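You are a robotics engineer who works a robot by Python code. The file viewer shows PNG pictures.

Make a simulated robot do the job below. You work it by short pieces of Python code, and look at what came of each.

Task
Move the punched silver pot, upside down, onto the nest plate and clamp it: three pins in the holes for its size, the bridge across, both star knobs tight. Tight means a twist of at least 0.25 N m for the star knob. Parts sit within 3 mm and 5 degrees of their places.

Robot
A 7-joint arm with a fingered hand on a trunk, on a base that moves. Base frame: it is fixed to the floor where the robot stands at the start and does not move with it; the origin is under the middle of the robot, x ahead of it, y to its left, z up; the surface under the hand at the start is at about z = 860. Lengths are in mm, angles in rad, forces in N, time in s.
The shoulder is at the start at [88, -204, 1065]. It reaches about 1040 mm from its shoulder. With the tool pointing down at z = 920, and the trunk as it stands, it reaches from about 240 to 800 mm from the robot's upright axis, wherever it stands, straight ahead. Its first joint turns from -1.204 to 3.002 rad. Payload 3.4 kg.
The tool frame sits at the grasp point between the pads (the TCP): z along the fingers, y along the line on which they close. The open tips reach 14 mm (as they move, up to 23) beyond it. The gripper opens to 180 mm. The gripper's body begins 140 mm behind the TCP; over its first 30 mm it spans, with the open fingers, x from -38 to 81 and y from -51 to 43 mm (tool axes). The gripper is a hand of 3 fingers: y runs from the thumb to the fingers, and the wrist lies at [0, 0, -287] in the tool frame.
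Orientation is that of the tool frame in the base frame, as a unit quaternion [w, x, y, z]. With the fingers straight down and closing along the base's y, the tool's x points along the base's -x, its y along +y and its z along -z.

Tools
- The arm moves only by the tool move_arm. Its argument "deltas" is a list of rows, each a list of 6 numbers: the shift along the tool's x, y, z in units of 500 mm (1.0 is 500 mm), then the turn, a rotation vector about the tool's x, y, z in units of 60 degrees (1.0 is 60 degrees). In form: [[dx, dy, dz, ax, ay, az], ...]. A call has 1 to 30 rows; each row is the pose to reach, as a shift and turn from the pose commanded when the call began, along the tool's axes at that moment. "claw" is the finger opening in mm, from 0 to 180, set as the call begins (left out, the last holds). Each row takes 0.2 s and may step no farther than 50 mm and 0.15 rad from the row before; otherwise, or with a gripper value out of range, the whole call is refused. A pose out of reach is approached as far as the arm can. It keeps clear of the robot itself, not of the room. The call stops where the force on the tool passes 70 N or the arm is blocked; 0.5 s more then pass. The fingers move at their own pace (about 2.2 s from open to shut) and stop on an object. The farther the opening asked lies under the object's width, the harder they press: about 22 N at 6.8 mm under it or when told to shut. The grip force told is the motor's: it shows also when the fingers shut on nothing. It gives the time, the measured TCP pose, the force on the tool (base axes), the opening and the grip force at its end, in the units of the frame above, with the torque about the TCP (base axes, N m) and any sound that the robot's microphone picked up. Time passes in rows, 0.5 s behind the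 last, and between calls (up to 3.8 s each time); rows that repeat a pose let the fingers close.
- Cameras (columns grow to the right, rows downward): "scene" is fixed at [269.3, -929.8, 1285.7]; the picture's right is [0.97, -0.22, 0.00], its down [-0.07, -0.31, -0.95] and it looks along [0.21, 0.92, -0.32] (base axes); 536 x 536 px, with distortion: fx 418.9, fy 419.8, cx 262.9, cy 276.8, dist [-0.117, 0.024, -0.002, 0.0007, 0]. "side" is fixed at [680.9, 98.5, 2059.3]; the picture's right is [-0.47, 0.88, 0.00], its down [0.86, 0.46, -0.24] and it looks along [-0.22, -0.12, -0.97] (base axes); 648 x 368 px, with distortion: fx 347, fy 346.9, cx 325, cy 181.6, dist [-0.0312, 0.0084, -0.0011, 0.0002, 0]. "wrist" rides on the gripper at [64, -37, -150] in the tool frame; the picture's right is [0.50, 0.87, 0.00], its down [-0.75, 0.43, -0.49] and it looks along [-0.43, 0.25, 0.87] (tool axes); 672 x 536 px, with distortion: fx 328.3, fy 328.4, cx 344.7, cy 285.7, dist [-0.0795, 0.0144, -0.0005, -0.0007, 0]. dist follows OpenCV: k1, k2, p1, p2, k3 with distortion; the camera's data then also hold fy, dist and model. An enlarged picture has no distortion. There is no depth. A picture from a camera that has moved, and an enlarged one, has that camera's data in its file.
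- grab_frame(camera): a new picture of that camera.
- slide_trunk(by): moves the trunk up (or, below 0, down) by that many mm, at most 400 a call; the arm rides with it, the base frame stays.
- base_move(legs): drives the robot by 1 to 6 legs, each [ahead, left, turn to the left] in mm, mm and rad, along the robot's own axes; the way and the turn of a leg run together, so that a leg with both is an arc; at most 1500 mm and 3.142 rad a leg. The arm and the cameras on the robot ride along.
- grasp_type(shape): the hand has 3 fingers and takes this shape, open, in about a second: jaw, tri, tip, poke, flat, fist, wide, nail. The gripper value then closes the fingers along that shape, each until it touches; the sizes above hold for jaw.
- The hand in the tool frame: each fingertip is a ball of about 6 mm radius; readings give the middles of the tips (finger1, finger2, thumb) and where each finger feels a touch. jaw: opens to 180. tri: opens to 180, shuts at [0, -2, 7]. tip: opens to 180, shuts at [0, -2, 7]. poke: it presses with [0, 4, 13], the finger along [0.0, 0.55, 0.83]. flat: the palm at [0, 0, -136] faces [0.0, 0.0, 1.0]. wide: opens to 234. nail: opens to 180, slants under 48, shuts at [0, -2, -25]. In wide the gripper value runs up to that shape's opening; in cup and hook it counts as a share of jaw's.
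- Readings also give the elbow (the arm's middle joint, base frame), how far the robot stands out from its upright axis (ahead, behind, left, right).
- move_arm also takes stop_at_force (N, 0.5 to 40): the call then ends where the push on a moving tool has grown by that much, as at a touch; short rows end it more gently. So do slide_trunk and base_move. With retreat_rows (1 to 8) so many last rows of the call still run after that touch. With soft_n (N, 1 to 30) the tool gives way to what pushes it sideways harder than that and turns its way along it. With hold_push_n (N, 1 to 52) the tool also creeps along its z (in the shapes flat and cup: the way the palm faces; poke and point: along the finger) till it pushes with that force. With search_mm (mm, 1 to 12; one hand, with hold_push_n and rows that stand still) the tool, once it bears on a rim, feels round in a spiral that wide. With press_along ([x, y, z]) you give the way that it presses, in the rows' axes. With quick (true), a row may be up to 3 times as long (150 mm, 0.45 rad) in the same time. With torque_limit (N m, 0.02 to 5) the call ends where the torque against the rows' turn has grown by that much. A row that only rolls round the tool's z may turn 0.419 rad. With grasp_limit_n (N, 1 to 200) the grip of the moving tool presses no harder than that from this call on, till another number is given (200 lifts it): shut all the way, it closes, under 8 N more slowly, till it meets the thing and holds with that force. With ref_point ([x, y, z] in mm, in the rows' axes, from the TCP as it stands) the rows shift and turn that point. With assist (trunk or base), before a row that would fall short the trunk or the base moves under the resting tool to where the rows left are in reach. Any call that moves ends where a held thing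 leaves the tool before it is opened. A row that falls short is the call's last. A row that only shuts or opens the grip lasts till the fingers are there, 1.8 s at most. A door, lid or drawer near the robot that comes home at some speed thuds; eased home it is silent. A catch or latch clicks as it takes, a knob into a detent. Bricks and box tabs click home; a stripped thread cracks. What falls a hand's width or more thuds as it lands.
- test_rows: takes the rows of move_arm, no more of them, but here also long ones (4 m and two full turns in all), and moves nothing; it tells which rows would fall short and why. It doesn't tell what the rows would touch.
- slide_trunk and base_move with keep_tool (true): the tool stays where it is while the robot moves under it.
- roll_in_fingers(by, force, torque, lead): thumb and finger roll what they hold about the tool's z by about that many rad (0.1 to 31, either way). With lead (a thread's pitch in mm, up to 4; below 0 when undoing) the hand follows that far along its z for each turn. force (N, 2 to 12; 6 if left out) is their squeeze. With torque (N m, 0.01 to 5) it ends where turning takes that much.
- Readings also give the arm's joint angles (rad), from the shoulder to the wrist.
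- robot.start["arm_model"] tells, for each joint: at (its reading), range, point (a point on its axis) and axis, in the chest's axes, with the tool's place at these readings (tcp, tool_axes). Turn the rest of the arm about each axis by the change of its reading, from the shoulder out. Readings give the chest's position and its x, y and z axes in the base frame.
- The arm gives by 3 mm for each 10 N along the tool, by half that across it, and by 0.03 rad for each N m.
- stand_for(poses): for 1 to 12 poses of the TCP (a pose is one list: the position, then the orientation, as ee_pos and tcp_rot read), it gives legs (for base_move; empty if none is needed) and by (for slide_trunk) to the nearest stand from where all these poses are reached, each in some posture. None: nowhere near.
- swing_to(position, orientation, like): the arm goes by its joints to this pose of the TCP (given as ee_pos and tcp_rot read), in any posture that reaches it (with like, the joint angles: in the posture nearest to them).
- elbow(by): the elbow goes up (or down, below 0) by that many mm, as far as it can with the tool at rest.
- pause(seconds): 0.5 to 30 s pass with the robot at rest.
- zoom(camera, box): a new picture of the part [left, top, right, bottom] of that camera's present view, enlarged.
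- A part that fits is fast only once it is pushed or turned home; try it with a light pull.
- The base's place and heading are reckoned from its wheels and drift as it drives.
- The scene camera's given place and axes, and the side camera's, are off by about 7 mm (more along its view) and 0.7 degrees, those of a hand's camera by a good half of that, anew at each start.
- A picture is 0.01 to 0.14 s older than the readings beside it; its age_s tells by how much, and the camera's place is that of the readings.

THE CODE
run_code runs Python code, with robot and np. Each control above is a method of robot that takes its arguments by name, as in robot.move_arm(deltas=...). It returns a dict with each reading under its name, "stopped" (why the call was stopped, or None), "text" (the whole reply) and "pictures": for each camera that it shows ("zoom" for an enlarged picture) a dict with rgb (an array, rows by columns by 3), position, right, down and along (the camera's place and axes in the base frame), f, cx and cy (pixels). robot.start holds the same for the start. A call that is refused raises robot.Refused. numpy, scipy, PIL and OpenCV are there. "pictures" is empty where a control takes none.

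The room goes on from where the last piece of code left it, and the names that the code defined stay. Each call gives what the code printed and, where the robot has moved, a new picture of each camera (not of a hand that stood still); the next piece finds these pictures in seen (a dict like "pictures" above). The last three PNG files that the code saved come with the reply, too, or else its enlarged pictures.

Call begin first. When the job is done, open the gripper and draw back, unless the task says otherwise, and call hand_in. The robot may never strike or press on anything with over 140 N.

Request:
begin()

```text
The code runs in /workdir/runs/start0.
clock: 0.0
ee_pos: [347.4, -309.9, 1177.1]
tcp_rot: [0.0, 0.001, 1.0, 0.001]
wrist_force: [-0.3, 0.1, -0.3]
torque: [0.0, -0.03, 0.0]
gripper_width: 180.0
gripper_force: 0.0
shape: jaw
fingertips: [[82.8, 48.3, 7.4], [-82.6, 48.8, 7.1], [0.2, -95.9, 6.6]]
joint angles: [0.517, 2.402, 0.213, 1.784, -0.634, 1.824, 1.883]
elbow: [36.3, -458.7, 1349.8]
trunk travel left (down, up): [-175.0, 367.0]
robot x, y, heading: [-0.6, -0.5, -0.003]
stands out: [440.0, 272.0, 257.0, 538.0]
chest position: [72.0, -3.4, 1069.4]
chest axes: [[0.9726, 0.0, -0.2325], [0.0001, 1.0, 0.0005], [0.2325, -0.0005, 0.9726]]
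at 0 s; pictures: scene, wrist, side
```

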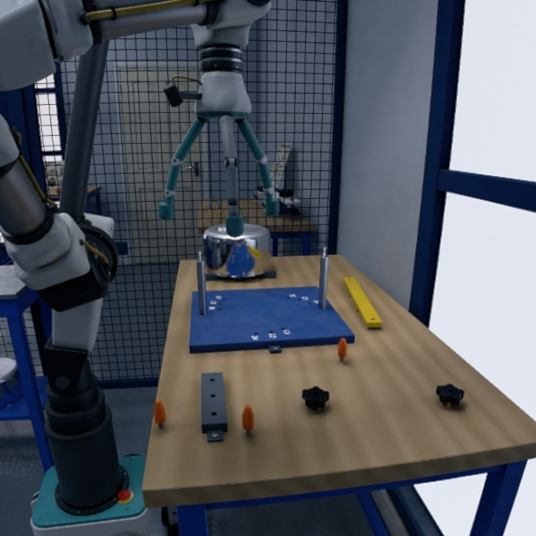

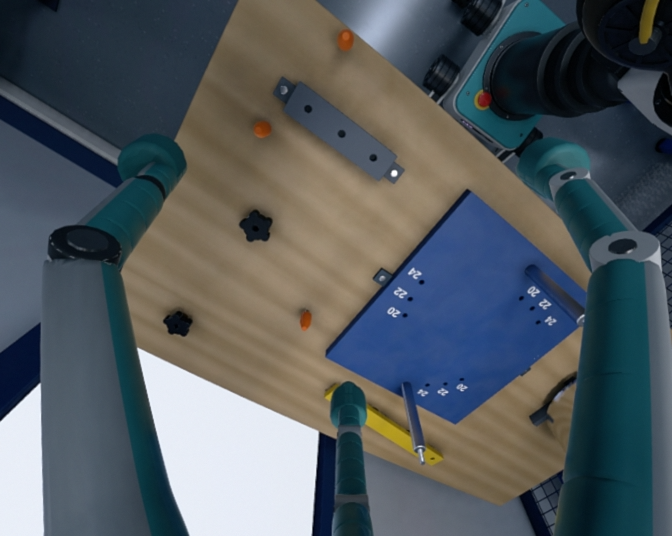

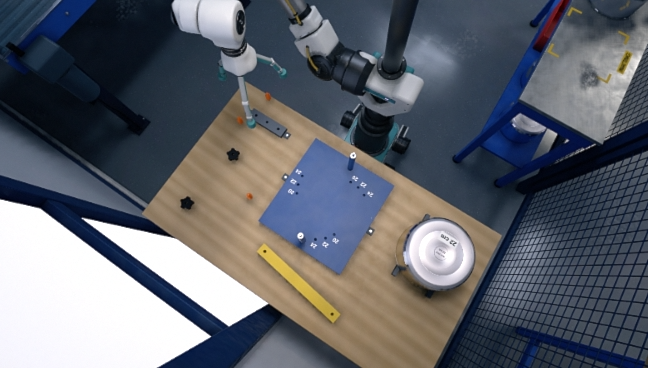

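```python
print(robot.start.keys())
for k,v in robot.start.items():
    if k not in('pictures','text'): print(k,v)
for c,p in robot.start['pictures'].items():
    print(c,{k:v for k,v in p.items() if k!='rgb'})
from PIL import Image
def save(a,n): Image.fromarray(np.asarray(a).astype(np.uint8)).save(n)
r=robot.zoom(camera='side',box=[380,195,500,315]); save(r['pictures']['zoom']['rgb'],'a.png'); print({k:v for k,v in r['pictures']['zoom'].items() if k!='rgb'})
r=robot.zoom(camera='side',box=[245,125,405,285]); save(r['pictures']['zoom']['rgb'],'b.png')
r=robot.zoom(camera='scene',box=[170,200,370,400]); save(r['pictures']['zoom']['rgb'],'c.png')
```

```text
dict_keys(['stopped', 'text', 'clock', 'ee_pos', 'tcp_rot', 'wrist_force', 'torque', 'gripper_width', 'gripper_force', 'shape', 'fingertips', 'joint angles', 'elbow', 'trunk travel left (down, up)', 'robot x, y, heading', 'stands out', 'chest position', 'chest axes', 'pictures', 'arm_model'])
stopped None
clock 0.0
ee_pos [347.4, -309.9, 1177.1]
tcp_rot [0.0, 0.001, 1.0, 0.001]
wrist_force [-0.3, 0.1, -0.3]
torque [0.0, -0.03, 0.0]
gripper_width 180.0
gripper_force 0.0
shape jaw
fingertips [[82.8, 48.3, 7.4], [-82.6, 48.8, 7.1], [0.2, -95.9, 6.6]]
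joint angles [0.517, 2.402, 0.213, 1.784, -0.634, 1.824, 1.883]
elbow [36.3, -458.7, 1349.8]
trunk travel left (down, up) [-175.0, 367.0]
robot x, y, heading [-0.6, -0.5, -0.003]
stands out [440.0, 272.0, 257.0, 538.0]
chest position [72.0, -3.4, 1069.4]
chest axes [[0.9726, 0.0, -0.2325], [0.0001, 1.0, 0.0005], [0.2325, -0.0005, 0.9726]]
arm_model {'at': [0.51697, 2.40122, 0.21345, 1.78442, -0.63321, 1.82369, 1.88391], 'range': [[-1.15192, 2.96706], [-0.40143, 2.56563], [-2.56563, 2.56563], [0.03491, 2.51327], [-2.86234, 2.86234], [-2.00713, 2.00713], [-3.00197, 3.00197]], 'point': [[17.3, -125.4, 0.2], [17.3, -200.4, 0.2], [-25.0, -278.2, 74.2], [-98.8, -454.8, 266.5], [-9.8, -441.2, 343.0], [172.7, -306.6, 449.2], [185.6, -306.5, 395.7]], 'axis': [[-0.0001, -1.0, 0.0005], [-0.8681, -0.0001, -0.4964], [-0.3666, -0.6742, 0.6412], [-0.511, 0.7218, 0.4668], [0.8375, 0.296, 0.4593], [-0.2976, 0.9521, -0.0708], [0.2342, 0.0009, -0.9722]], 'slides': [False, False, False, False, False, False, False], 'tcp': [240.0, -306.3, 170.0], 'tool_axes': [[-0.9722, 0.0021, -0.2342], [0.0019, 1.0, 0.0013], [0.2342, 0.0009, -0.9722]]}
scene {'position': array([ 269.3, -929.8, 1285.7]), 'right': array([ 0.9748, -0.223 ,  0.    ]), 'down': array([-0.0706, -0.3087, -0.9485]), 'along': array([ 0.2115,  0.9246, -0.3167]), 'f': 418.9, 'cx': 262.9, 'cy': 276.8, 'fy': 419.8, 'dist': array([-0.117 ,  0.024 , -0.002 ,  0.0007,  0.    ]), 'model': 'radial', 'age_s': 0.074}
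wrist {'position': array([ 284. , -346.4, 1326.9]), 'right': array([-0.4974,  0.8675,  0.001 ]), 'down': array([0.7554, 0.4327, 0.4921]), 'along': array([ 0.4265,  0.2455, -0.8705]), 'f': 328.3, 'cx': 344.7, 'cy': 285.7, 'fy': 328.4, 'dist': array([-0.0795,  0.0144, -0.0005, -0.0007,  0.    ]), 'model': 'radial', 'age_s': 0.106}
side {'position': array([ 680.9,   98.5, 2059.3]), 'right': array([-0.4713,  0.882 ,  0.    ]), 'down': array([ 0.8551,  0.4569, -0.245 ]), 'along': array([-0.2161, -0.1155, -0.9695]), 'f': 347.0, 'cx': 325.0, 'cy': 181.6, 'fy': 346.9, 'dist': array([-0.0312,  0.0084, -0.0011,  0.0002,  0.    ]), 'model': 'radial', 'age_s': 0.098}
{'position': array([ 680.9,   98.5, 2059.3]), 'right': array([-0.4713,  0.882 ,  0.    ]), 'down': array([ 0.8551,  0.4569, -0.245 ]), 'along': array([-0.2161, -0.1155, -0.9695]), 'f': 1060.4, 'cx': -30.8, 'cy': -41.2, 'age_s': 0.098}
at 0 s; pictures: a.png, b.png, c.png
```

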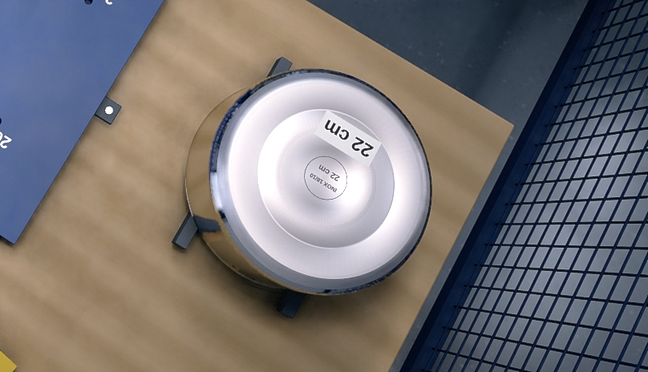

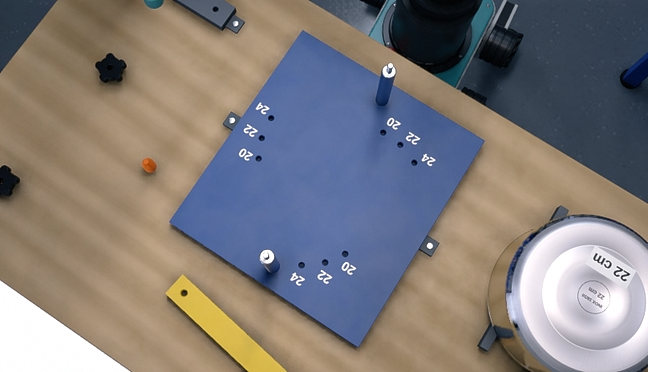

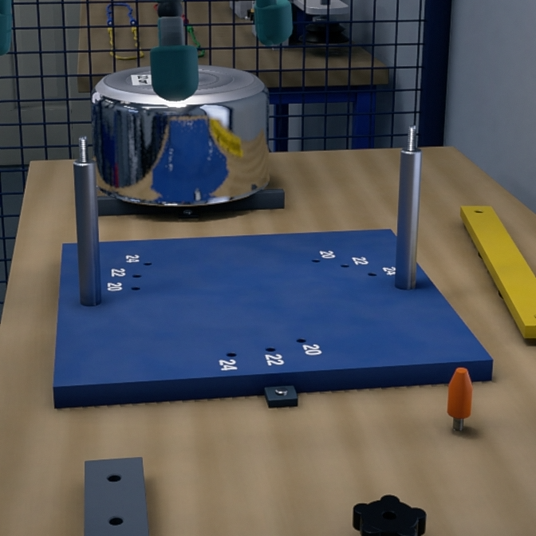

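```python
r=robot.zoom(camera='scene',box=[190,205,290,305]); save(r['pictures']['zoom']['rgb'],'a.png')
r=robot.zoom(camera='scene',box=[140,330,360,460]); save(r['pictures']['zoom']['rgb'],'b.png')
r=robot.zoom(camera='scene',box=[300,240,480,420]); save(r['pictures']['zoom']['rgb'],'c.png')
```

```text
at 0 s; pictures: a.png, b.png, c.png
```

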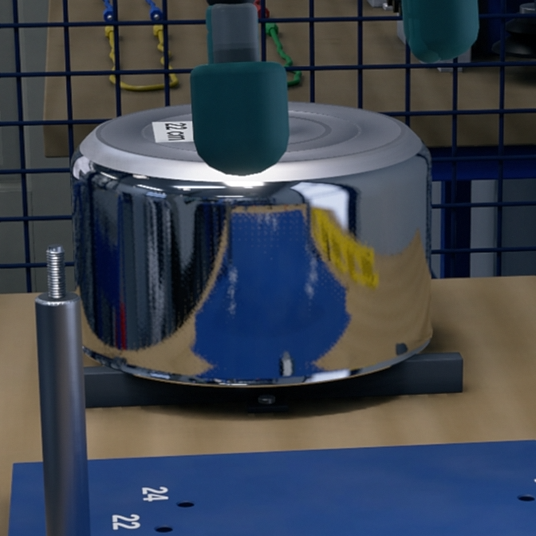

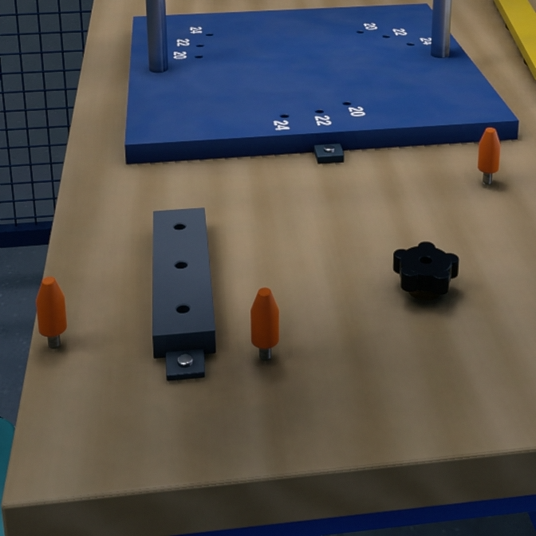

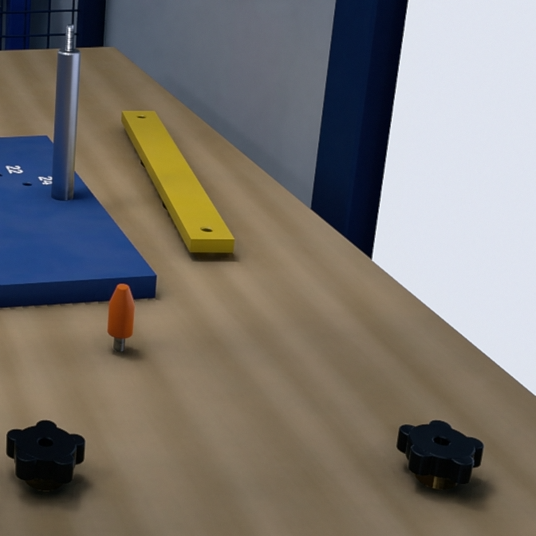

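```python
r=robot.zoom(camera='wrist',box=[230,10,420,200]); save(r['pictures']['zoom']['rgb'],'a.png')
r=robot.zoom(camera='wrist',box=[150,190,350,360]); save(r['pictures']['zoom']['rgb'],'b.png')
r=robot.zoom(camera='side',box=[240,230,360,335]); save(r['pictures']['zoom']['rgb'],'c.png')
```

```text
at 0 s; pictures: a.png, b.png, c.png
```

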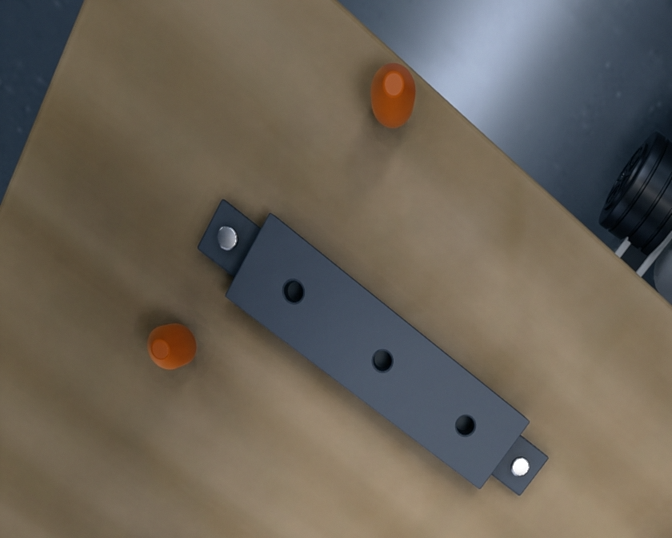

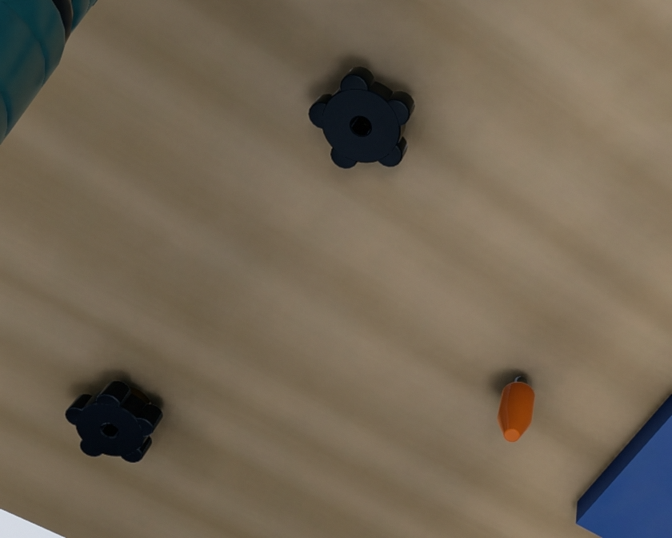

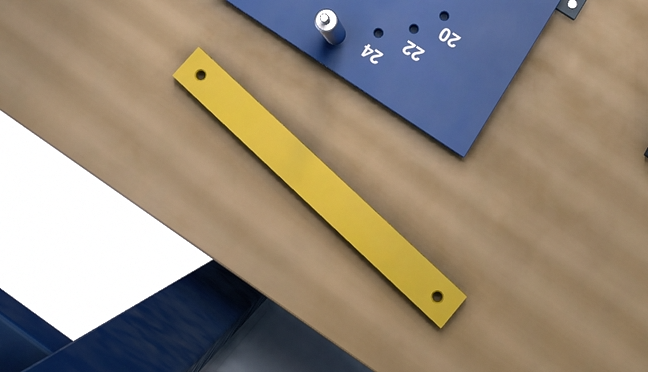

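```python
import cv2
from scipy.spatial.transform import Rotation as Rot
np.set_printoptions(precision=2,suppress=True,linewidth=150)
def camK(p):
    return np.array([[p['f'],0,p['cx']],[0,p.get('fy',p['f']),p['cy']],[0,0,1.]]), np.array(p.get('dist',np.zeros(5)),float)
def camR(p): return np.array([p['right'],p['down'],p['along']],float)
def ray(p,uv):
    K,d=camK(p)
    n=cv2.undistortPointsIter(np.array([[uv]],float),K,d,None,None,(3,100,1e-9))[0,0]
    v=camR(p).T@np.array([n[0],n[1],1.]); return np.array(p['position'],float),v/np.linalg.norm(v)
def onz(p,uv,z):
    o,v=ray(p,uv); return o+v*(z-o[2])/v[2]
def proj(p,X):
    K,d=camK(p); X=np.atleast_2d(np.array(X,float))
    Xc=(X-np.array(p['position']))@camR(p).T
    u,_=cv2.projectPoints(Xc,np.zeros(3),np.zeros(3),K,d); return u[:,0].squeeze()
def tri(*pairs):
    A=np.zeros((3,3));b=np.zeros(3);rs=[]
    for p,uv in pairs:
        o,v=ray(p,uv);M=np.eye(3)-np.outer(v,v);A+=M;b+=M@o;rs.append((o,M))
    X=np.linalg.solve(A,b); return X,[round(float(np.linalg.norm(M@(X-o))),1) for o,M in rs]
S=robot.start['pictures']; sc,wr,sd=S['scene'],S['wrist'],S['side']
pts={'pinA_top':((159,401),(346,35),(268,95)),'pinB_top':((248,406),(260,130),(241,120)),'pinC_top':((343,339),(305,327),(250,196)),
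'knob1':((316,392),(256,227),(233,154)),'knob2':((450,389),(177,324),(187,203)),
'plate_c1':((189,347),(468,190),(317,138)),'plate_c2':((354,335),(325,356),(259,220)),
'stud1':((199,251),(583,321),(353,155)),'stud2':((325,247),(423,463),(300,236))}
for k,(a,b,c) in pts.items():
    print(k,*tri((sc,a),(wr,b),(sd,c)))
```

```text
pinA_top [ 231.17 -377.16  909.52] [3.0, 6.2, 3.4]
pinB_top [ 361.76 -416.1   906.64] [3.4, 6.2, 4.0]
pinC_top [ 588.57 -242.04  906.23] [2.2, 3.1, 2.1]
knob1 [ 483.27 -377.61  888.09] [2.9, 4.1, 1.6]
knob2 [ 708.84 -427.29  886.48] [3.1, 4.7, 3.1]
plate_c1 [ 289.39 -146.08  876.34] [2.4, 1.1, 2.7]
plate_c2 [ 644.44 -178.15  880.03] [0.2, 1.4, 1.3]
stud1 [ 334.01    9.83 1031.31] [6.0, 6.8, 3.0]
stud2 [ 633.02   -9.91 1036.86] [2.1, 2.3, 0.8]
at 0 s; pictures: none, as the robot has not moved
```

```python
z=robot.zoom(camera='side',box=[245,125,405,285])['pictures']['zoom']
H={'A24':(271,118),'A22':(262,138),'A20':(258,158),'B20':(383,132),'B22':(400,144),'B24':(414,162),'C20':(345,253),'C22':(325,262),'C24':(301,265),'p1':(383,101),'p2':(271,268)}
HP={k:onz(z,v,878) for k,v in H.items()}
for k,v in HP.items(): print(k,v)
for s in ('20','22','24'):
    P=np.array([HP[a+s] for a in 'ABC']); c=P.mean(0); print(s,c,np.linalg.norm(P-c,axis=1))
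z=robot.zoom(camera='side',box=[380,195,500,315])['pictures']['zoom']
for zz in (980,1000):
    P=np.array([onz(z,u,zz) for u in [(209,180),(432,183),(320,69),(320,295)]]); print(P, np.linalg.norm(P[0]-P[1]),np.linalg.norm(P[2]-P[3]))
z2=robot.zoom(camera='scene',box=[190,205,290,305])['pictures']['zoom']
print(tri((z,(325,177)),(z2,(252,138))))
```

```text
A24 [ 437.14 -123.18  878.  ]
A22 [ 470.99 -119.97  878.  ]
A20 [ 500.87 -110.16  878.  ]
B20 [376.3   37.36 878.  ]
B22 [380.85  68.54 878.  ]
B24 [395.74  99.62 878.  ]
C20 [564.85  71.42 878.  ]
C22 [590.12  51.78 878.  ]
C24 [610.41  22.99 878.  ]
p1 [332.69  15.06 878.  ]
p2 [634.78 -13.44 878.  ]
20 [480.68  -0.46 878.  ] [111.55 111.02 110.69]
22 [480.65   0.11 878.  ] [120.47 121.01 121.05]
24 [481.1   -0.19 878.  ] [130.61 131.33 131.37]
[[528.3  288.08 980.  ]
 [426.21 485.33 980.  ]
 [373.75 341.23 980.  ]
 [576.9  429.49 980.  ]] 222.10310601161632 221.49599244390808
[[ 531.12  284.56 1000.  ]
 [ 430.93  478.16 1000.  ]
 [ 379.44  336.73 1000.  ]
 [ 578.83  423.36 1000.  ]] 217.98741795432701 217.39155452221976
(array([ 479.24,  382.17, 1000.99]), [4.1, 4.1])
at 0 s; pictures: 011_zoom.png, 012_zoom.png, 013_zoom.png
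```

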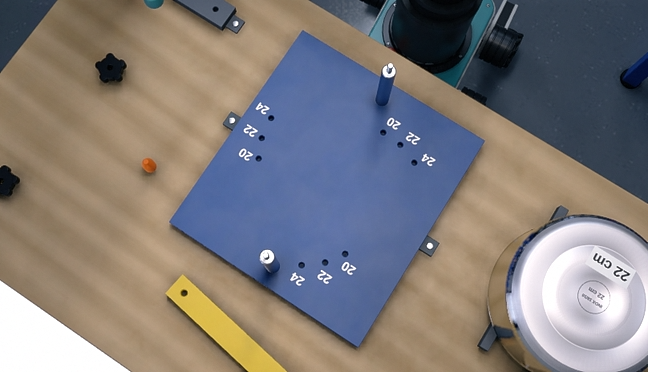

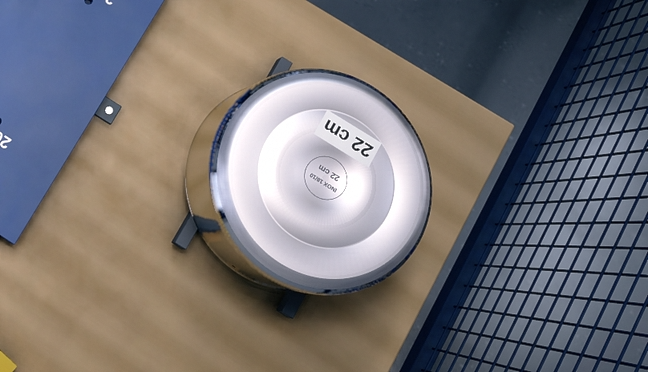

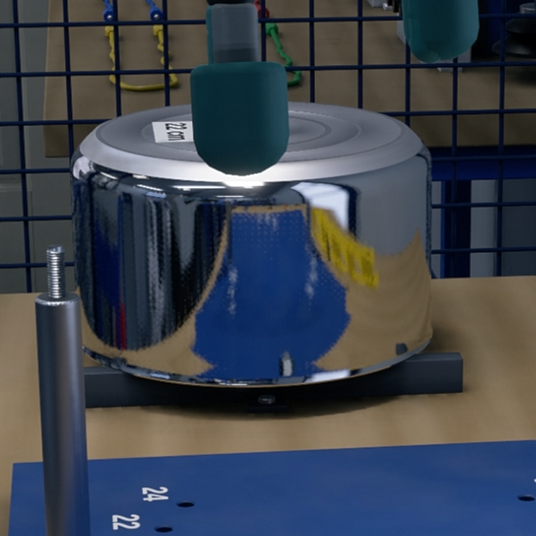

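```python
import time, pickle
last=dict(robot.start)
def q2R(q): return Rot.from_quat([q[1],q[2],q[3],q[0]]).as_matrix()
def R2q(R):
    q=Rot.from_matrix(R).as_quat(); return [float(q[3]),float(q[0]),float(q[1]),float(q[2])]
def Rdown(psi_deg): return Rot.from_euler('z',psi_deg,degrees=True).as_matrix()@np.diag([-1.,1,-1])
def pose(r=None):
    r=r or last; return np.array(r['ee_pos'],float),q2R(r['tcp_rot'])
def yaw(R): return np.degrees(np.arctan2(-R[0,1],R[1,1]))
def show(r=None,full=False):
    r=r or last
    p,R=pose(r)
    print('t',r['clock'],'p',p,'yaw %.1f'%yaw(R),'zax',np.round(R[:,2]*1000),'F',r['wrist_force'],'T',r['torque'],'w',r['gripper_width'],'gf',r['gripper_force'],'stop:',r['stopped'])
    if full: print(r['text'])
def upd(r):
    global last
    last=r; return r
def mkrows(p0,R0,p1,R1,step=40,astep=0.13,hold=0,ease=True):
    d=R0.T@(np.array(p1,float)-p0); rv=Rot.from_matrix(R0.T@R1).as_rotvec()
    n=int(max(1,np.ceil(np.linalg.norm(d)/step),np.ceil(np.linalg.norm(rv)/astep)))
    fr=[(i+1)/n for i in range(n)]
    rows=[[*(d*f/500),*(rv*f/np.radians(60))] for f in fr]
    rows+= [rows[-1]]*hold
    return [[float(x) for x in r] for r in rows]
def goto(p1,R1=None,step=40,astep=0.13,hold=1,verbose=True,**kw):
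    for it in range(6):
        p0,R0=pose()
        if R1 is None: R1=R0
        rows=mkrows(p0,R0,p1,R1,step,astep,hold)
        r=upd(robot.move_arm(deltas=rows[:30],**kw))
        if r['stopped'] or len(rows)-hold<=30: break
    if verbose: show()
    return r
def test(p1,R1):
    p0,R0=pose()
    r=robot.test_rows(deltas=mkrows(p0,R0,p1,R1,150,0.4)); print(r['text'])
for P,ps in [((231,-377,895),0),((362,-416,895),0),((709,-427,885),0),((479,382,980),0),((479,382,1180),0),((479,382,980),60),((633,-10,1040),0),((334,10,1040),0),((381,68,900),0)]:
    print(P,ps); test(P,Rdown(ps))
```

```text
(231, -377, 895) 0
every row is in reach
fingertips at the last pose, as now bent (base frame): [[147.0, -330.0, 888.0], [313.0, -331.0, 888.0], [230.0, -474.0, 888.0]]
(362, -416, 895) 0
every row is in reach
fingertips at the last pose, as now bent (base frame): [[278.0, -369.0, 888.0], [444.0, -370.0, 888.0], [361.0, -513.0, 888.0]]
(709, -427, 885) 0
every row is in reach
fingertips at the last pose, as now bent (base frame): [[625.0, -381.0, 878.0], [791.0, -381.0, 878.0], [708.0, -525.0, 878.0]]
(479, 382, 980) 0
would fall short: row 2, 3, 4, 5 (row 2: joint 2 at its end (1 is at the shoulder); short by 12.0 mm and 0.0 rad; no clear posture reaches the last pose from here; it does with the base 71.0 mm ahead and 71.0 to the left; it does with the tool turned by [0.262, 0.0, 0.0] rad about the base axes; with assist the robot looks for a place from which the rows are in reach)
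fingertips at the last pose, as now bent (base frame): [[395.0, 428.0, 974.0], [561.0, 428.0, 974.0], [478.0, 284.0, 974.0]]
(479, 382, 1180) 0
would fall short: row 2, 3, 4, 5 (row 2: joint 2 at its end (1 is at the shoulder); short by 35.0 mm and 0.0 rad; no clear posture reaches the last pose from here; it does with the base 71.0 mm ahead and 71.0 to the left and the trunk moved by 150.0; it does with the tool turned by [0.524, 0.0, 0.0] rad about the base axes; with assist the robot looks for a place from which the rows are in reach)
fingertips at the last pose, as now bent (base frame): [[395.0, 428.0, 1174.0], [561.0, 428.0, 1174.0], [478.0, 284.0, 1174.0]]
(479, 382, 980) 60
would fall short: row 2, 3, 4, 5 (row 2: joint 2 at its end (1 is at the shoulder); short by 12.0 mm and 0.017 rad; no clear posture reaches the last pose from here; it does with the base 71.0 mm ahead and 71.0 to the left; it does with the tool turned by [0.244, 0.07, 0.0] rad about the base axes; with assist the robot looks for a place from which the rows are in reach)
fingertips at the last pose, as now bent (base frame): [[395.0, 333.0, 974.0], [478.0, 476.0, 974.0], [561.0, 332.0, 974.0]]
(633, -10, 1040) 0
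would fall short: row 3 (row 3: joint 2 at its end (1 is at the shoulder); short by 127.0 mm and 0.0 rad; another posture of the arm reaches the last pose; with assist the robot looks for a place from which the rows are in reach)
fingertips at the last pose, as now bent (base frame): [[549.0, 36.0, 1033.0], [715.0, 36.0, 1034.0], [632.0, -108.0, 1033.0]]
(334, 10, 1040) 0
would fall short: row 3 (row 3: joint 2 at its end (1 is at the shoulder); short by 41.0 mm and 0.0 rad; another posture of the arm reaches the last pose; with assist the robot looks for a place from which the rows are in reach)
fingertips at the last pose, as now bent (base frame): [[250.0, 56.0, 1033.0], [416.0, 56.0, 1034.0], [333.0, -88.0, 1033.0]]
(381, 68, 900) 0
would fall short: row 4 (row 4: joint 2, 7 at its end (1 is at the shoulder); short by 119.0 mm and 0.0 rad; another posture of the arm reaches the last pose; with assist the robot looks for a place from which the rows are in reach)
fingertips at the last pose, as now bent (base frame): [[297.0, 114.0, 893.0], [463.0, 114.0, 894.0], [380.0, -30.0, 893.0]]
at 0 s; pictures: scene, wrist, side
```

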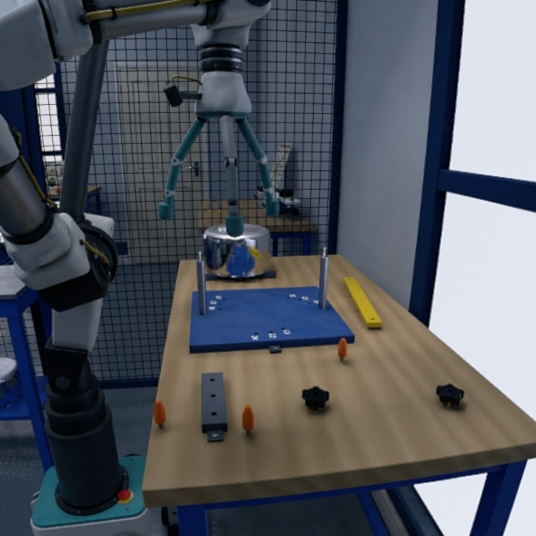

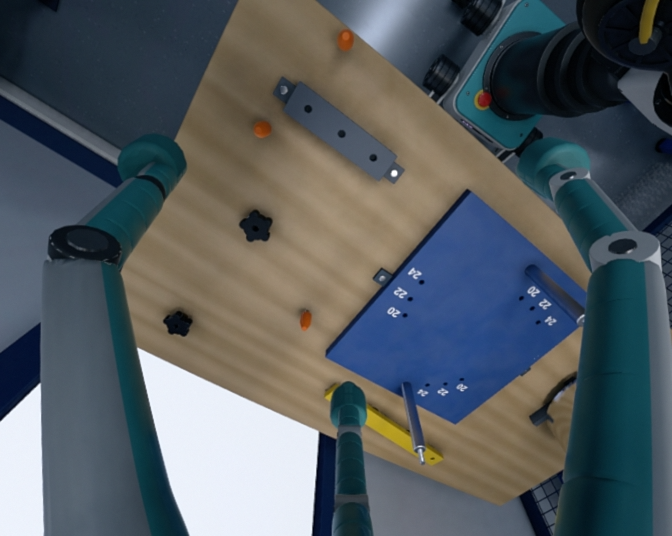

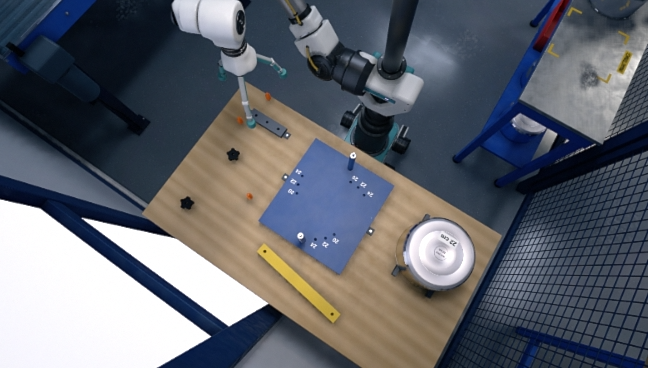

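```python
AM=robot.start['arm_model']
q0=np.array(AM['at']);PT=np.array(AM['point']);AX=np.array(AM['axis']);AX/=np.linalg.norm(AX,axis=1)[:,None];RG=np.array(AM['range'])
def chest(r=None):
    r=r or last; return np.array(r['chest position']),np.array(r['chest axes']).T
def fk(q,ch=None):
    cp,cR=ch or chest()
    R=np.eye(3);t=np.zeros(3);pts=[];axs=[]
    for i in range(7):
        pts.append(R@PT[i]+t);axs.append(R@AX[i])
        Ri=Rot.from_rotvec(AX[i]*(q[i]-q0[i])).as_matrix()
        t=R@(PT[i]-Ri@PT[i])+t;R=R@Ri
    p=R@np.array(AM['tcp'])+t;Rt=R@np.array(AM['tool_axes']).T
    return cp+cR@p,cR@Rt,np.array(pts)@cR.T+cp,np.array(axs)@cR.T
print(fk(np.array(last['joint angles'])))
r=upd(robot.slide_trunk(by=250,keep_tool=True)); show(full=True)
print(fk(np.array(last['joint angles'])))
```

```text
(array([ 344.98, -310.13, 1178.85]), array([[-1.,  0.,  0.],
       [ 0.,  1.,  0.],
       [-0.,  0., -1.]]), array([[  88.86, -128.8 , 1065.51],
       [  88.85, -203.8 , 1065.47],
       [  64.89, -281.57, 1147.3 ],
       [  37.76, -458.12, 1351.52],
       [ 142.12, -444.61, 1405.24],
       [ 344.44, -310.19, 1466.05],
       [ 344.55, -310.13, 1411.02]]), array([[-0.  , -1.  ,  0.  ],
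       [-0.96,  0.  , -0.28],
       [-0.21, -0.67,  0.71],
       [-0.39,  0.72,  0.57],
       [ 0.92,  0.3 ,  0.25],
       [-0.3 ,  0.95, -0.  ],
       [ 0.  ,  0.  , -1.  ]]))
t 4.2 p [ 346.5 -314.3 1175.5] yaw -0.1 zax [   -2.     4. -1000.] F [0.4, -0.5, -0.2] T [0.01, -0.01, -0.01] w 180.0 gf 0.0 stop: None
clock: 4.2
ee_pos: [346.5, -314.3, 1175.5]
tcp_rot: [-0.001, 0.001, 1.0, 0.002]
wrist_force: [0.4, -0.5, -0.2]
torque: [0.01, -0.01, -0.01]
gripper_width: 180.0
gripper_force: 0.0
shape: jaw
fingertips: [[82.8, 48.3, 7.4], [-82.6, 48.8, 7.1], [0.2, -95.9, 6.6]]
joint angles: [-0.012, 2.274, 0.035, 2.131, -0.948, 1.227, 2.042]
elbow: [60.6, -495.7, 1566.1]
trunk travel left (down, up): [-425.0, 117.0]
robot x, y, heading: [-0.6, -0.6, -0.003]
stands out: [440.0, 272.0, 256.0, 587.0]
chest position: [3.8, -9.9, 1318.9]
chest axes: [[0.9999, -0.0001, -0.0102], [0.0001, 1.0, 0.0051], [0.0102, -0.0051, 0.9999]]
(array([ 344.1 , -313.69, 1176.89]), array([[-1.,  0.,  0.],
       [ 0.,  1.,  0.],
       [-0.,  0., -1.]]), array([[  21.09, -135.3 , 1318.28],
       [  21.06, -210.3 , 1317.9 ],
       [  22.52, -298.67, 1392.11],
       [  57.99, -504.24, 1565.59],
       [ 170.91, -476.24, 1545.05],
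       [ 343.83, -314.26, 1464.08],
       [ 343.88, -314.11, 1409.05]]), array([[-0.  , -1.  , -0.  ],
       [-1.  ,  0.  ,  0.02],
       [ 0.01, -0.77,  0.64],
       [-0.02,  0.64,  0.77],
       [ 0.84,  0.43, -0.34],
       [-0.45,  0.89,  0.  ],
       [ 0.  ,  0.  , -1.  ]]))
at 4 s; pictures: scene, wrist, side
```

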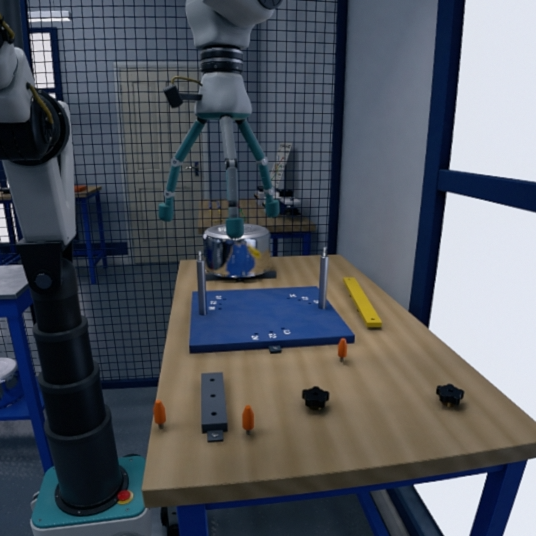

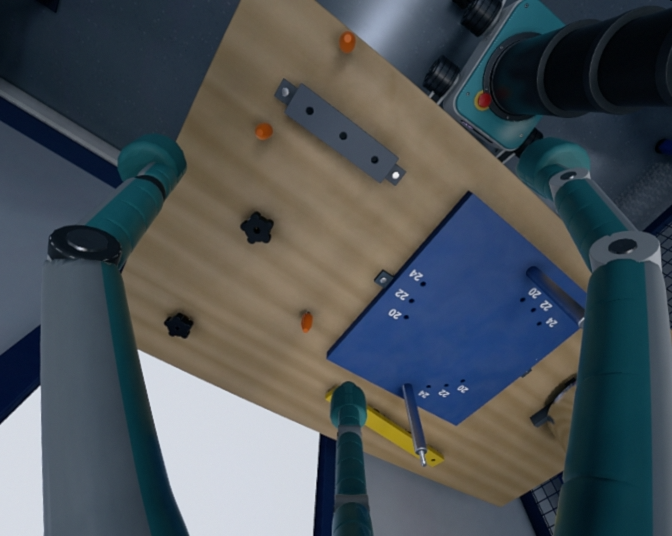

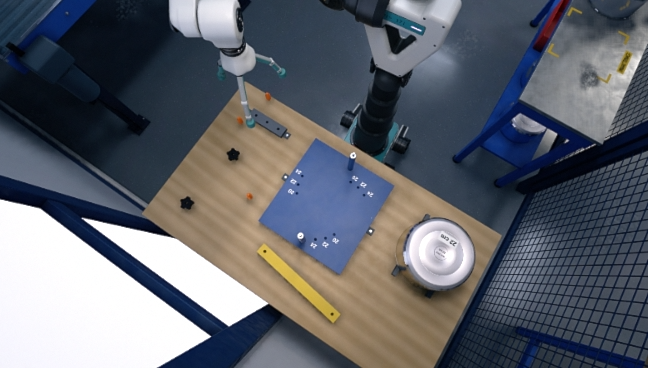

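```python
from scipy.optimize import least_squares
def ik(p,R,qs,ch=None,ez=None):
    ch=ch or chest()
    def f(q):
        pp,RR,pts,_=fk(q,ch)
        e=[*(pp-p),*(Rot.from_matrix(RR@R.T).as_rotvec()*300),*(0.3*(q-qs))]
        if ez is not None: e.append(0.1*(pts[3][2]-ez))
        return e
    s=least_squares(f,np.clip(qs,RG[:,0]+.01,RG[:,1]-.01),bounds=(RG[:,0],RG[:,1]))
    pp,RR,pts,_=fk(s.x,ch); return s.x,round(float(np.linalg.norm(pp-p)),1),pts[3].round()
qn=np.array(last['joint angles'])
for P in [(231,-377,895),(362,-416,895),(709,-427,885),(471,-120,905),(381,68,905),(590,52,905),(334,10,1040),(633,-10,1040),(480,0,1180)]:
    print(P)
    for ez in (1500,1400,1300,1200):
        print('   ',*ik(np.array(P),Rdown(45),qn,ez=ez))
```

```text
(231, -377, 895)
    [-0.5   2.23 -0.39  2.3  -1.75  0.48  1.67] 0.0 [ 158. -522. 1500.]
    [ 0.06  1.84 -0.68  2.31 -1.81  0.93  1.5 ] 0.0 [  42. -587. 1400.]
    [ 1.61  1.77 -2.04  2.31 -1.88  1.26  1.37] 0.0 [ -28. -593. 1300.]
    [ 2.3   2.01 -2.54  2.32 -1.98  1.56  1.24] 0.0 [ -72. -566. 1200.]
(362, -416, 895)
    [-0.69  2.35 -0.28  1.96 -1.03  0.42  1.01] 0.0 [ 215. -490. 1500.]
    [-0.65  1.91  0.07  1.93 -1.51  0.91  1.25] 0.0 [ 127. -573. 1400.]
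    [-1.15  1.66  0.76  1.93 -1.68  1.19  1.24] 0.1 [  82. -592. 1318.]
    [-1.15  1.66  0.77  1.93 -1.69  1.19  1.24] 0.7 [  81. -592. 1317.]
(709, -427, 885)
    [-1.15  2.57  0.09  1.13 -0.37  0.71  0.54] 59.2 [ 331. -418. 1417.]
    [-1.15  2.57  0.09  1.13 -0.37  0.71  0.54] 59.2 [ 331. -418. 1417.]
    [-1.15  2.57  0.09  1.13 -0.37  0.71  0.54] 59.2 [ 331. -418. 1417.]
    [-1.15  2.57  0.09  1.13 -0.37  0.71  0.54] 59.2 [ 331. -418. 1417.]
(471, -120, 905)
    [-1.15  2.57  0.68  1.82 -1.33  0.82  1.78] 23.0 [ 337. -404. 1427.]
    [-1.15  2.57  0.68  1.82 -1.33  0.82  1.78] 22.9 [ 337. -404. 1427.]
    [-1.15  2.57  0.68  1.82 -1.33  0.82  1.78] 22.9 [ 337. -404. 1427.]
    [-1.15  2.57  0.68  1.82 -1.33  0.82  1.78] 22.9 [ 337. -404. 1427.]
(381, 68, 905)
    [-1.15  2.57  0.85  2.09 -1.44  0.75  2.12] 113.5 [ 337. -400. 1432.]
    [-1.15  2.57  0.85  2.09 -1.44  0.75  2.12] 113.4 [ 337. -400. 1432.]
    [-1.15  2.57  0.85  2.09 -1.44  0.75  2.12] 113.4 [ 337. -400. 1432.]
    [-1.15  2.57  0.85  2.09 -1.44  0.75  2.12] 113.4 [ 337. -400. 1432.]
(590, 52, 905)
    [-1.15  2.57  0.79  1.74 -1.22  0.7   1.69] 143.1 [ 337. -401. 1430.]
    [-1.15  2.57  0.79  1.74 -1.22  0.7   1.69] 143.0 [ 337. -401. 1430.]
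    [-1.15  2.57  0.79  1.74 -1.22  0.7   1.69] 143.0 [ 337. -401. 1430.]
    [-1.15  2.57  0.79  1.74 -1.22  0.7   1.69] 143.0 [ 337. -401. 1430.]
(334, 10, 1040)
    [-1.15  2.57  1.17  2.15 -1.36  1.15  2.26] 35.9 [ 337. -396. 1441.]
    [-1.15  2.57  1.17  2.15 -1.36  1.15  2.26] 35.9 [ 337. -396. 1441.]
    [-1.15  2.57  1.17  2.15 -1.36  1.15  2.26] 35.9 [ 337. -396. 1441.]
    [-1.15  2.57  1.17  2.15 -1.36  1.15  2.25] 35.9 [ 337. -396. 1441.]
(633, -10, 1040)
    [-1.15  2.57  1.    1.55 -1.18  1.04  1.59] 81.3 [ 337. -398. 1436.]
    [-1.15  2.57  1.    1.55 -1.18  1.04  1.59] 81.3 [ 337. -398. 1436.]
    [-1.15  2.57  1.    1.54 -1.18  1.04  1.58] 81.3 [ 337. -398. 1436.]
    [-1.15  2.57  1.    1.54 -1.17  1.04  1.58] 81.2 [ 337. -398. 1436.]
(480, 0, 1180)
    [-1.15  2.57  1.4   1.72 -1.21  1.48  1.9 ] 33.0 [ 335. -394. 1448.]
    [-1.15  2.57  1.4   1.72 -1.21  1.48  1.9 ] 33.0 [ 335. -394. 1448.]
    [-1.15  2.57  1.4   1.72 -1.21  1.48  1.9 ] 33.0 [ 335. -394. 1448.]
    [-1.15  2.57  1.4   1.72 -1.21  1.48  1.9 ] 33.0 [ 335. -394. 1448.]
at 4 s; pictures: none, as the robot has not moved
```

```python
def margin(q): return float(np.min(np.minimum(q-RG[:,0],RG[:,1]-q)))
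def ikall(p,R,ch=None,n=25,seed=0):
    rng=np.random.default_rng(seed);out=[]
    ch=ch or chest()
    for i in range(n):
        qs=RG[:,0]+(RG[:,1]-RG[:,0])*rng.uniform(.15,.85,7)
        q,e,el=ik(np.array(p,float),R,qs,ch)
        if e<1: out.append((q,el,margin(q)))
    return sorted(out,key=lambda t:-t[1][2])
for P in [(471,-120,905),(381,68,905),(590,52,905)]:
    print(P)
    for q,el,m in ikall(P,Rdown(45)): print('  ',q,el,round(m,2))
```

```text
(471, -120, 905)
   [ 2.01  0.41 -2.57  1.75 -1.2   0.76  1.76] [ 359. -349. 1442.] 0.0
   [ 2.01  0.41 -2.57  1.75 -1.2   0.76  1.76] [ 359. -349. 1442.] 0.0
   [ 0.86  0.65 -1.1   2.11  1.08 -1.83 -1.1 ] [ 274. -421. 1116.] 0.18
   [ 0.82  0.63 -1.05  2.11  1.05 -1.87 -1.12] [ 269. -414. 1103.] 0.14
   [ 0.78  0.57 -0.79  1.78 -2.19  1.91  1.62] [ 271. -399. 1092.] 0.1
   [ 0.68  0.53 -0.88  2.1   0.93 -2.01 -1.21] [ 251. -382. 1059.] 0.0
(381, 68, 905)
   [ 2.11 -0.15 -2.57  1.8  -0.91  0.54  2.06] [ 361. -136. 1486.] 0.0
   [ 2.11 -0.15 -2.57  1.8  -0.91  0.54  2.06] [ 361. -136. 1486.] 0.0
   [ 1.06  0.3  -1.47  2.13  1.11 -1.78 -0.61] [ 350. -294. 1133.] 0.23
   [ 0.8   0.2  -1.01  1.81 -2.3   2.01  2.  ] [ 306. -257. 1062.] 0.0
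   [ 0.81  0.23 -1.25  2.11  0.93 -2.01 -0.74] [ 303. -265. 1059.] 0.0
   [ 0.81  0.23 -1.25  2.11  0.93 -2.01 -0.74] [ 303. -265. 1059.] 0.0
(590, 52, 905)
   [ 1.85 -0.05 -2.57  1.13 -0.72  0.9   1.5 ] [ 398. -175. 1394.] 0.0
   [ 1.85 -0.05 -2.57  1.13 -0.72  0.9   1.5 ] [ 398. -175. 1394.] 0.0
   [ 1.58  0.13 -1.98  1.06 -1.36  1.22  1.68] [ 406. -232. 1307.] 0.53
   [ 1.1   0.12 -1.04  1.1  -2.21  1.73  1.58] [ 371. -229. 1156.] 0.28
   [ 1.12  0.16 -1.27  1.45  1.09 -1.72 -1.17] [ 370. -240. 1155.] 0.29
   [ 1.01  0.08 -0.86  1.12 -2.39  1.81  1.51] [ 358. -214. 1129.] 0.19
   [ 0.83 -0.06 -0.82  1.38  0.59 -1.98 -1.44] [ 318. -163. 1075.] 0.03
   [ 0.83 -0.07 -0.8   1.38  0.56 -1.99 -1.46] [ 315. -158. 1073.] 0.02
at 4 s; pictures: none, as the robot has not moved
```

```python
ql=np.array([1.5,0.5,-1.8,1.8,-1.4,1.2,1.7])
for P in [(450,-250,1150),(231,-377,895),(362,-416,895),(709,-427,885),(471,-120,905),(381,68,905),(590,52,905),(334,10,1040),(633,-10,1040),(480,0,1180),(479,382,980)]:
    print(P)
    for ez in (1400,1300):
        print('   ',*ik(np.array(P),Rdown(45),ql,ez=ez))
```

```text
(450, -250, 1150)
    [ 1.99  1.04 -1.79  1.85 -1.34  1.65  1.58] 0.0 [ 227. -526. 1400.]
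    [ 1.44  0.99 -1.07  1.84 -1.54  1.96  1.62] 0.0 [ 256. -516. 1300.]
(231, -377, 895)
    [ 0.06  1.84 -0.68  2.31 -1.81  0.93  1.5 ] 0.0 [  41. -587. 1400.]
    [ 1.61  1.77 -2.04  2.31 -1.88  1.26  1.37] 0.0 [ -28. -593. 1300.]
(362, -416, 895)
    [ 2.16  1.45 -2.57  1.93 -1.67  1.16  1.25] 0.6 [  88. -590. 1328.]
    [ 1.38  1.51 -1.73  1.93 -1.72  1.25  1.23] 0.0 [  75. -592. 1300.]
(709, -427, 885)
    [ 1.55  0.51 -2.57  0.43 -0.62  1.18  0.52] 2.6 [ 365. -383. 1282.]
    [ 1.53  0.49 -2.57  0.38 -0.6   1.21  0.5 ] 0.7 [ 366. -377. 1274.]
(471, -120, 905)
    [ 1.89  0.53 -2.36  1.74 -1.37  0.93  1.82] 0.0 [ 355. -386. 1400.]
    [ 1.55  0.69 -1.87  1.74 -1.65  1.27  1.85] 0.0 [ 336. -432. 1300.]
(381, 68, 905)
    [ 1.84  0.09 -2.22  1.76 -1.38  0.93  2.3 ] 0.0 [ 398. -222. 1400.]
    [ 1.56  0.24 -1.88  1.75 -1.65  1.27  2.32] 0.0 [ 402. -272. 1300.]
(590, 52, 905)
    [ 1.85 -0.05 -2.57  1.13 -0.72  0.9   1.5 ] 0.1 [ 398. -175. 1394.]
    [ 1.56  0.14 -1.94  1.06 -1.4   1.25  1.68] 0.0 [ 406. -234. 1300.]
(334, 10, 1040)
    [ 1.83  0.41 -1.81  2.05 -1.43  1.35  2.38] 0.0 [ 377. -337. 1400.]
    [ 1.52  0.43 -1.49  2.05 -1.59  1.65  2.4 ] 0.0 [ 384. -342. 1300.]
(633, -10, 1040)
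    [ 1.84  0.22 -2.08  1.05 -1.12  1.33  1.5 ] 0.0 [ 394. -266. 1400.]
    [ 1.52  0.26 -1.42  1.03 -1.69  1.66  1.55] 0.0 [ 401. -279. 1300.]
(480, 0, 1180)
    [ 1.8   0.41 -1.49  1.56 -1.37  1.74  1.96] 0.0 [ 377. -335. 1400.]
    [ 1.54  0.34 -1.13  1.56 -1.62  2.01  1.98] 0.2 [ 393. -313. 1318.]
(479, 382, 980)
    [ 1.48 -0.4  -1.59  0.79 -1.64  1.41  1.98] 38.1 [ 361.  -30. 1284.]
    [ 1.46 -0.4  -1.55  0.79 -1.69  1.43  1.98] 38.0 [ 360.  -30. 1278.]
at 4 s; pictures: none, as the robot has not moved
```

```python
try:
    r=upd(robot.swing_to(position=[400,-300,1170],orientation=R2q(Rdown(45)),like=[2.0,1.1,-1.85,1.95,-1.4,1.6,1.58])); show(full=True)
except robot.Refused as e: print(e)
```

```text
t 9.8 p [ 400.5 -299.9 1170. ] yaw 45.0 zax [    0.     4. -1000.] F [0.3, 0.3, 0.1] T [0.0, -0.01, 0.03] w 180.0 gf 0.0 stop: None
clock: 9.8
ee_pos: [400.5, -299.9, 1170.0]
tcp_rot: [0.001, -0.383, 0.924, 0.002]
wrist_force: [0.3, 0.3, 0.1]
torque: [0.0, -0.01, 0.03]
gripper_width: 180.0
gripper_force: 0.0
shape: jaw
fingertips: [[82.8, 48.3, 7.4], [-82.6, 48.8, 7.1], [0.2, -95.9, 6.6]]
joint angles: [1.307, 1.173, -0.916, 1.983, -1.504, 1.983, 1.576]
elbow: [189.9, -546.9, 1317.9]
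trunk travel left (down, up): [-425.0, 117.0]
robot x, y, heading: [-0.6, -0.6, -0.003]
stands out: [504.0, 272.0, 256.0, 635.0]
chest position: [4.6, -9.3, 1341.5]
chest axes: [[1.0, -0.0001, -0.007], [0.0001, 1.0, 0.0053], [0.007, -0.0053, 1.0]]
at 10 s; pictures: scene, wrist, side
```

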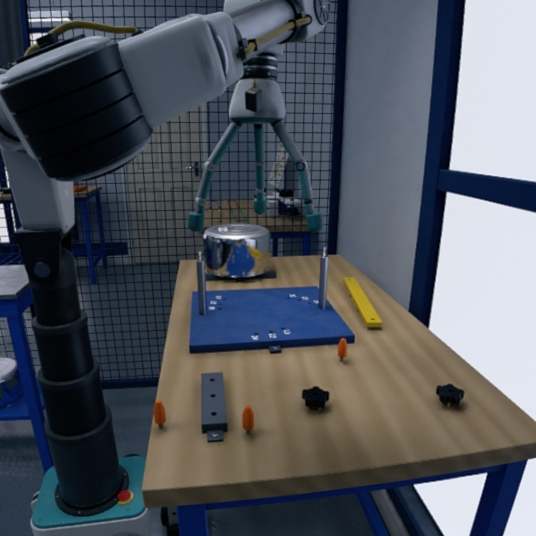

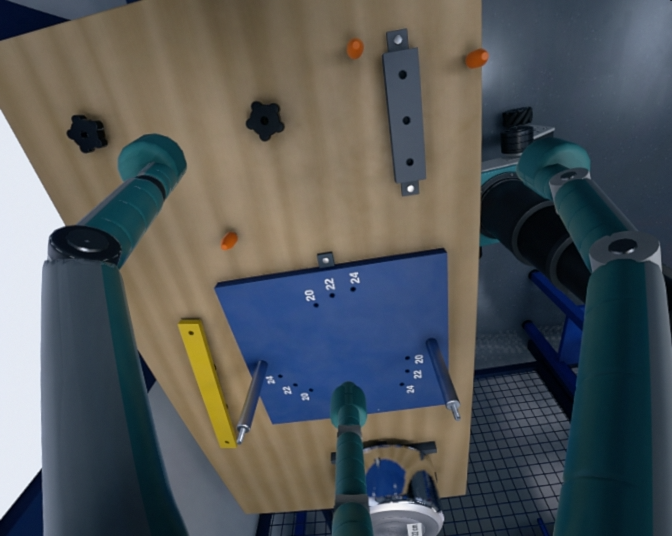

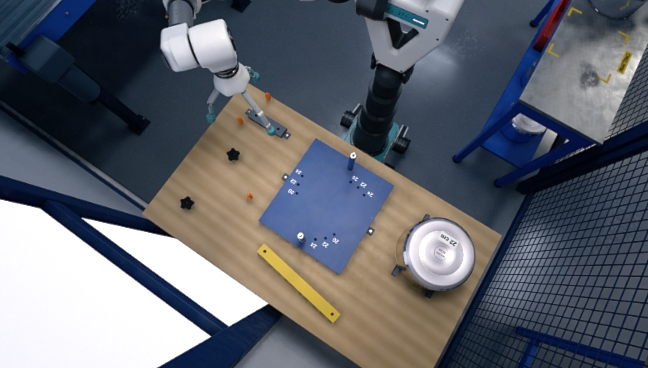

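```python
r=upd(robot.elbow(by=90)); show(); print(last['joint angles'])
def zoomat(cam,X,half,p=None):
    p=p or robot.grab_frame(camera=cam)['pictures'][cam]
    u=proj(p,X); Hh,W=p['rgb'].shape[:2]
    hx=half;hy=half*Hh/W
    cx=np.clip(u[0],hx,W-hx);cy=np.clip(u[1],hy,Hh-hy)
    return robot.zoom(camera=cam,box=[float(cx-hx),float(cy-hy),float(cx+hx),float(cy+hy)])['pictures']['zoom']
def still(n=1,**kw): return upd(robot.move_arm(deltas=[[0]*6]*n,**kw))
ims=[];ims2=[]
for sh,w in (('jaw',16),('tip',16),('nail',16),('wide',222)):
    upd(robot.grasp_type(shape=sh)); r=still(3,claw=w); print(sh,r['gripper_width'],r['fingertips'])
    ims.append(zoomat('scene',np.array(last['ee_pos'])+[0,0,40],60 if sh!='wide' else 100,sc)['rgb'])
    ims2.append(r['pictures']['wrist']['rgb'])
save(np.vstack([np.hstack(ims[:2]),np.hstack(ims[2:])]),'a.png')
save(np.vstack([np.hstack(ims2[:2]),np.hstack(ims2[2:])]),'b.png')
```

```text
t 11.3 p [ 400.6 -299.8 1170. ] yaw 45.0 zax [    0.     4. -1000.] F [0.0, -0.8, 0.3] T [-0.01, 0.0, 0.04] w 180.0 gf 0.0 stop: None
[1.307, 1.173, -0.916, 1.983, -1.504, 1.983, 1.576]
jaw 16.3 [[12.4, 7.0, 6.5], [-14.1, 6.7, 7.5], [0.3, -14.5, 6.8]]
Traceback (most recent call last):
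  File "code12", line 14, in <module>
    ims2.append(r['pictures']['wrist']['rgb'])
                ~~~~~~~~~~~~~^^^^^^^^^
KeyError: 'wrist'
at 15 s; pictures: scene, wrist, side, 031_zoom.png
```

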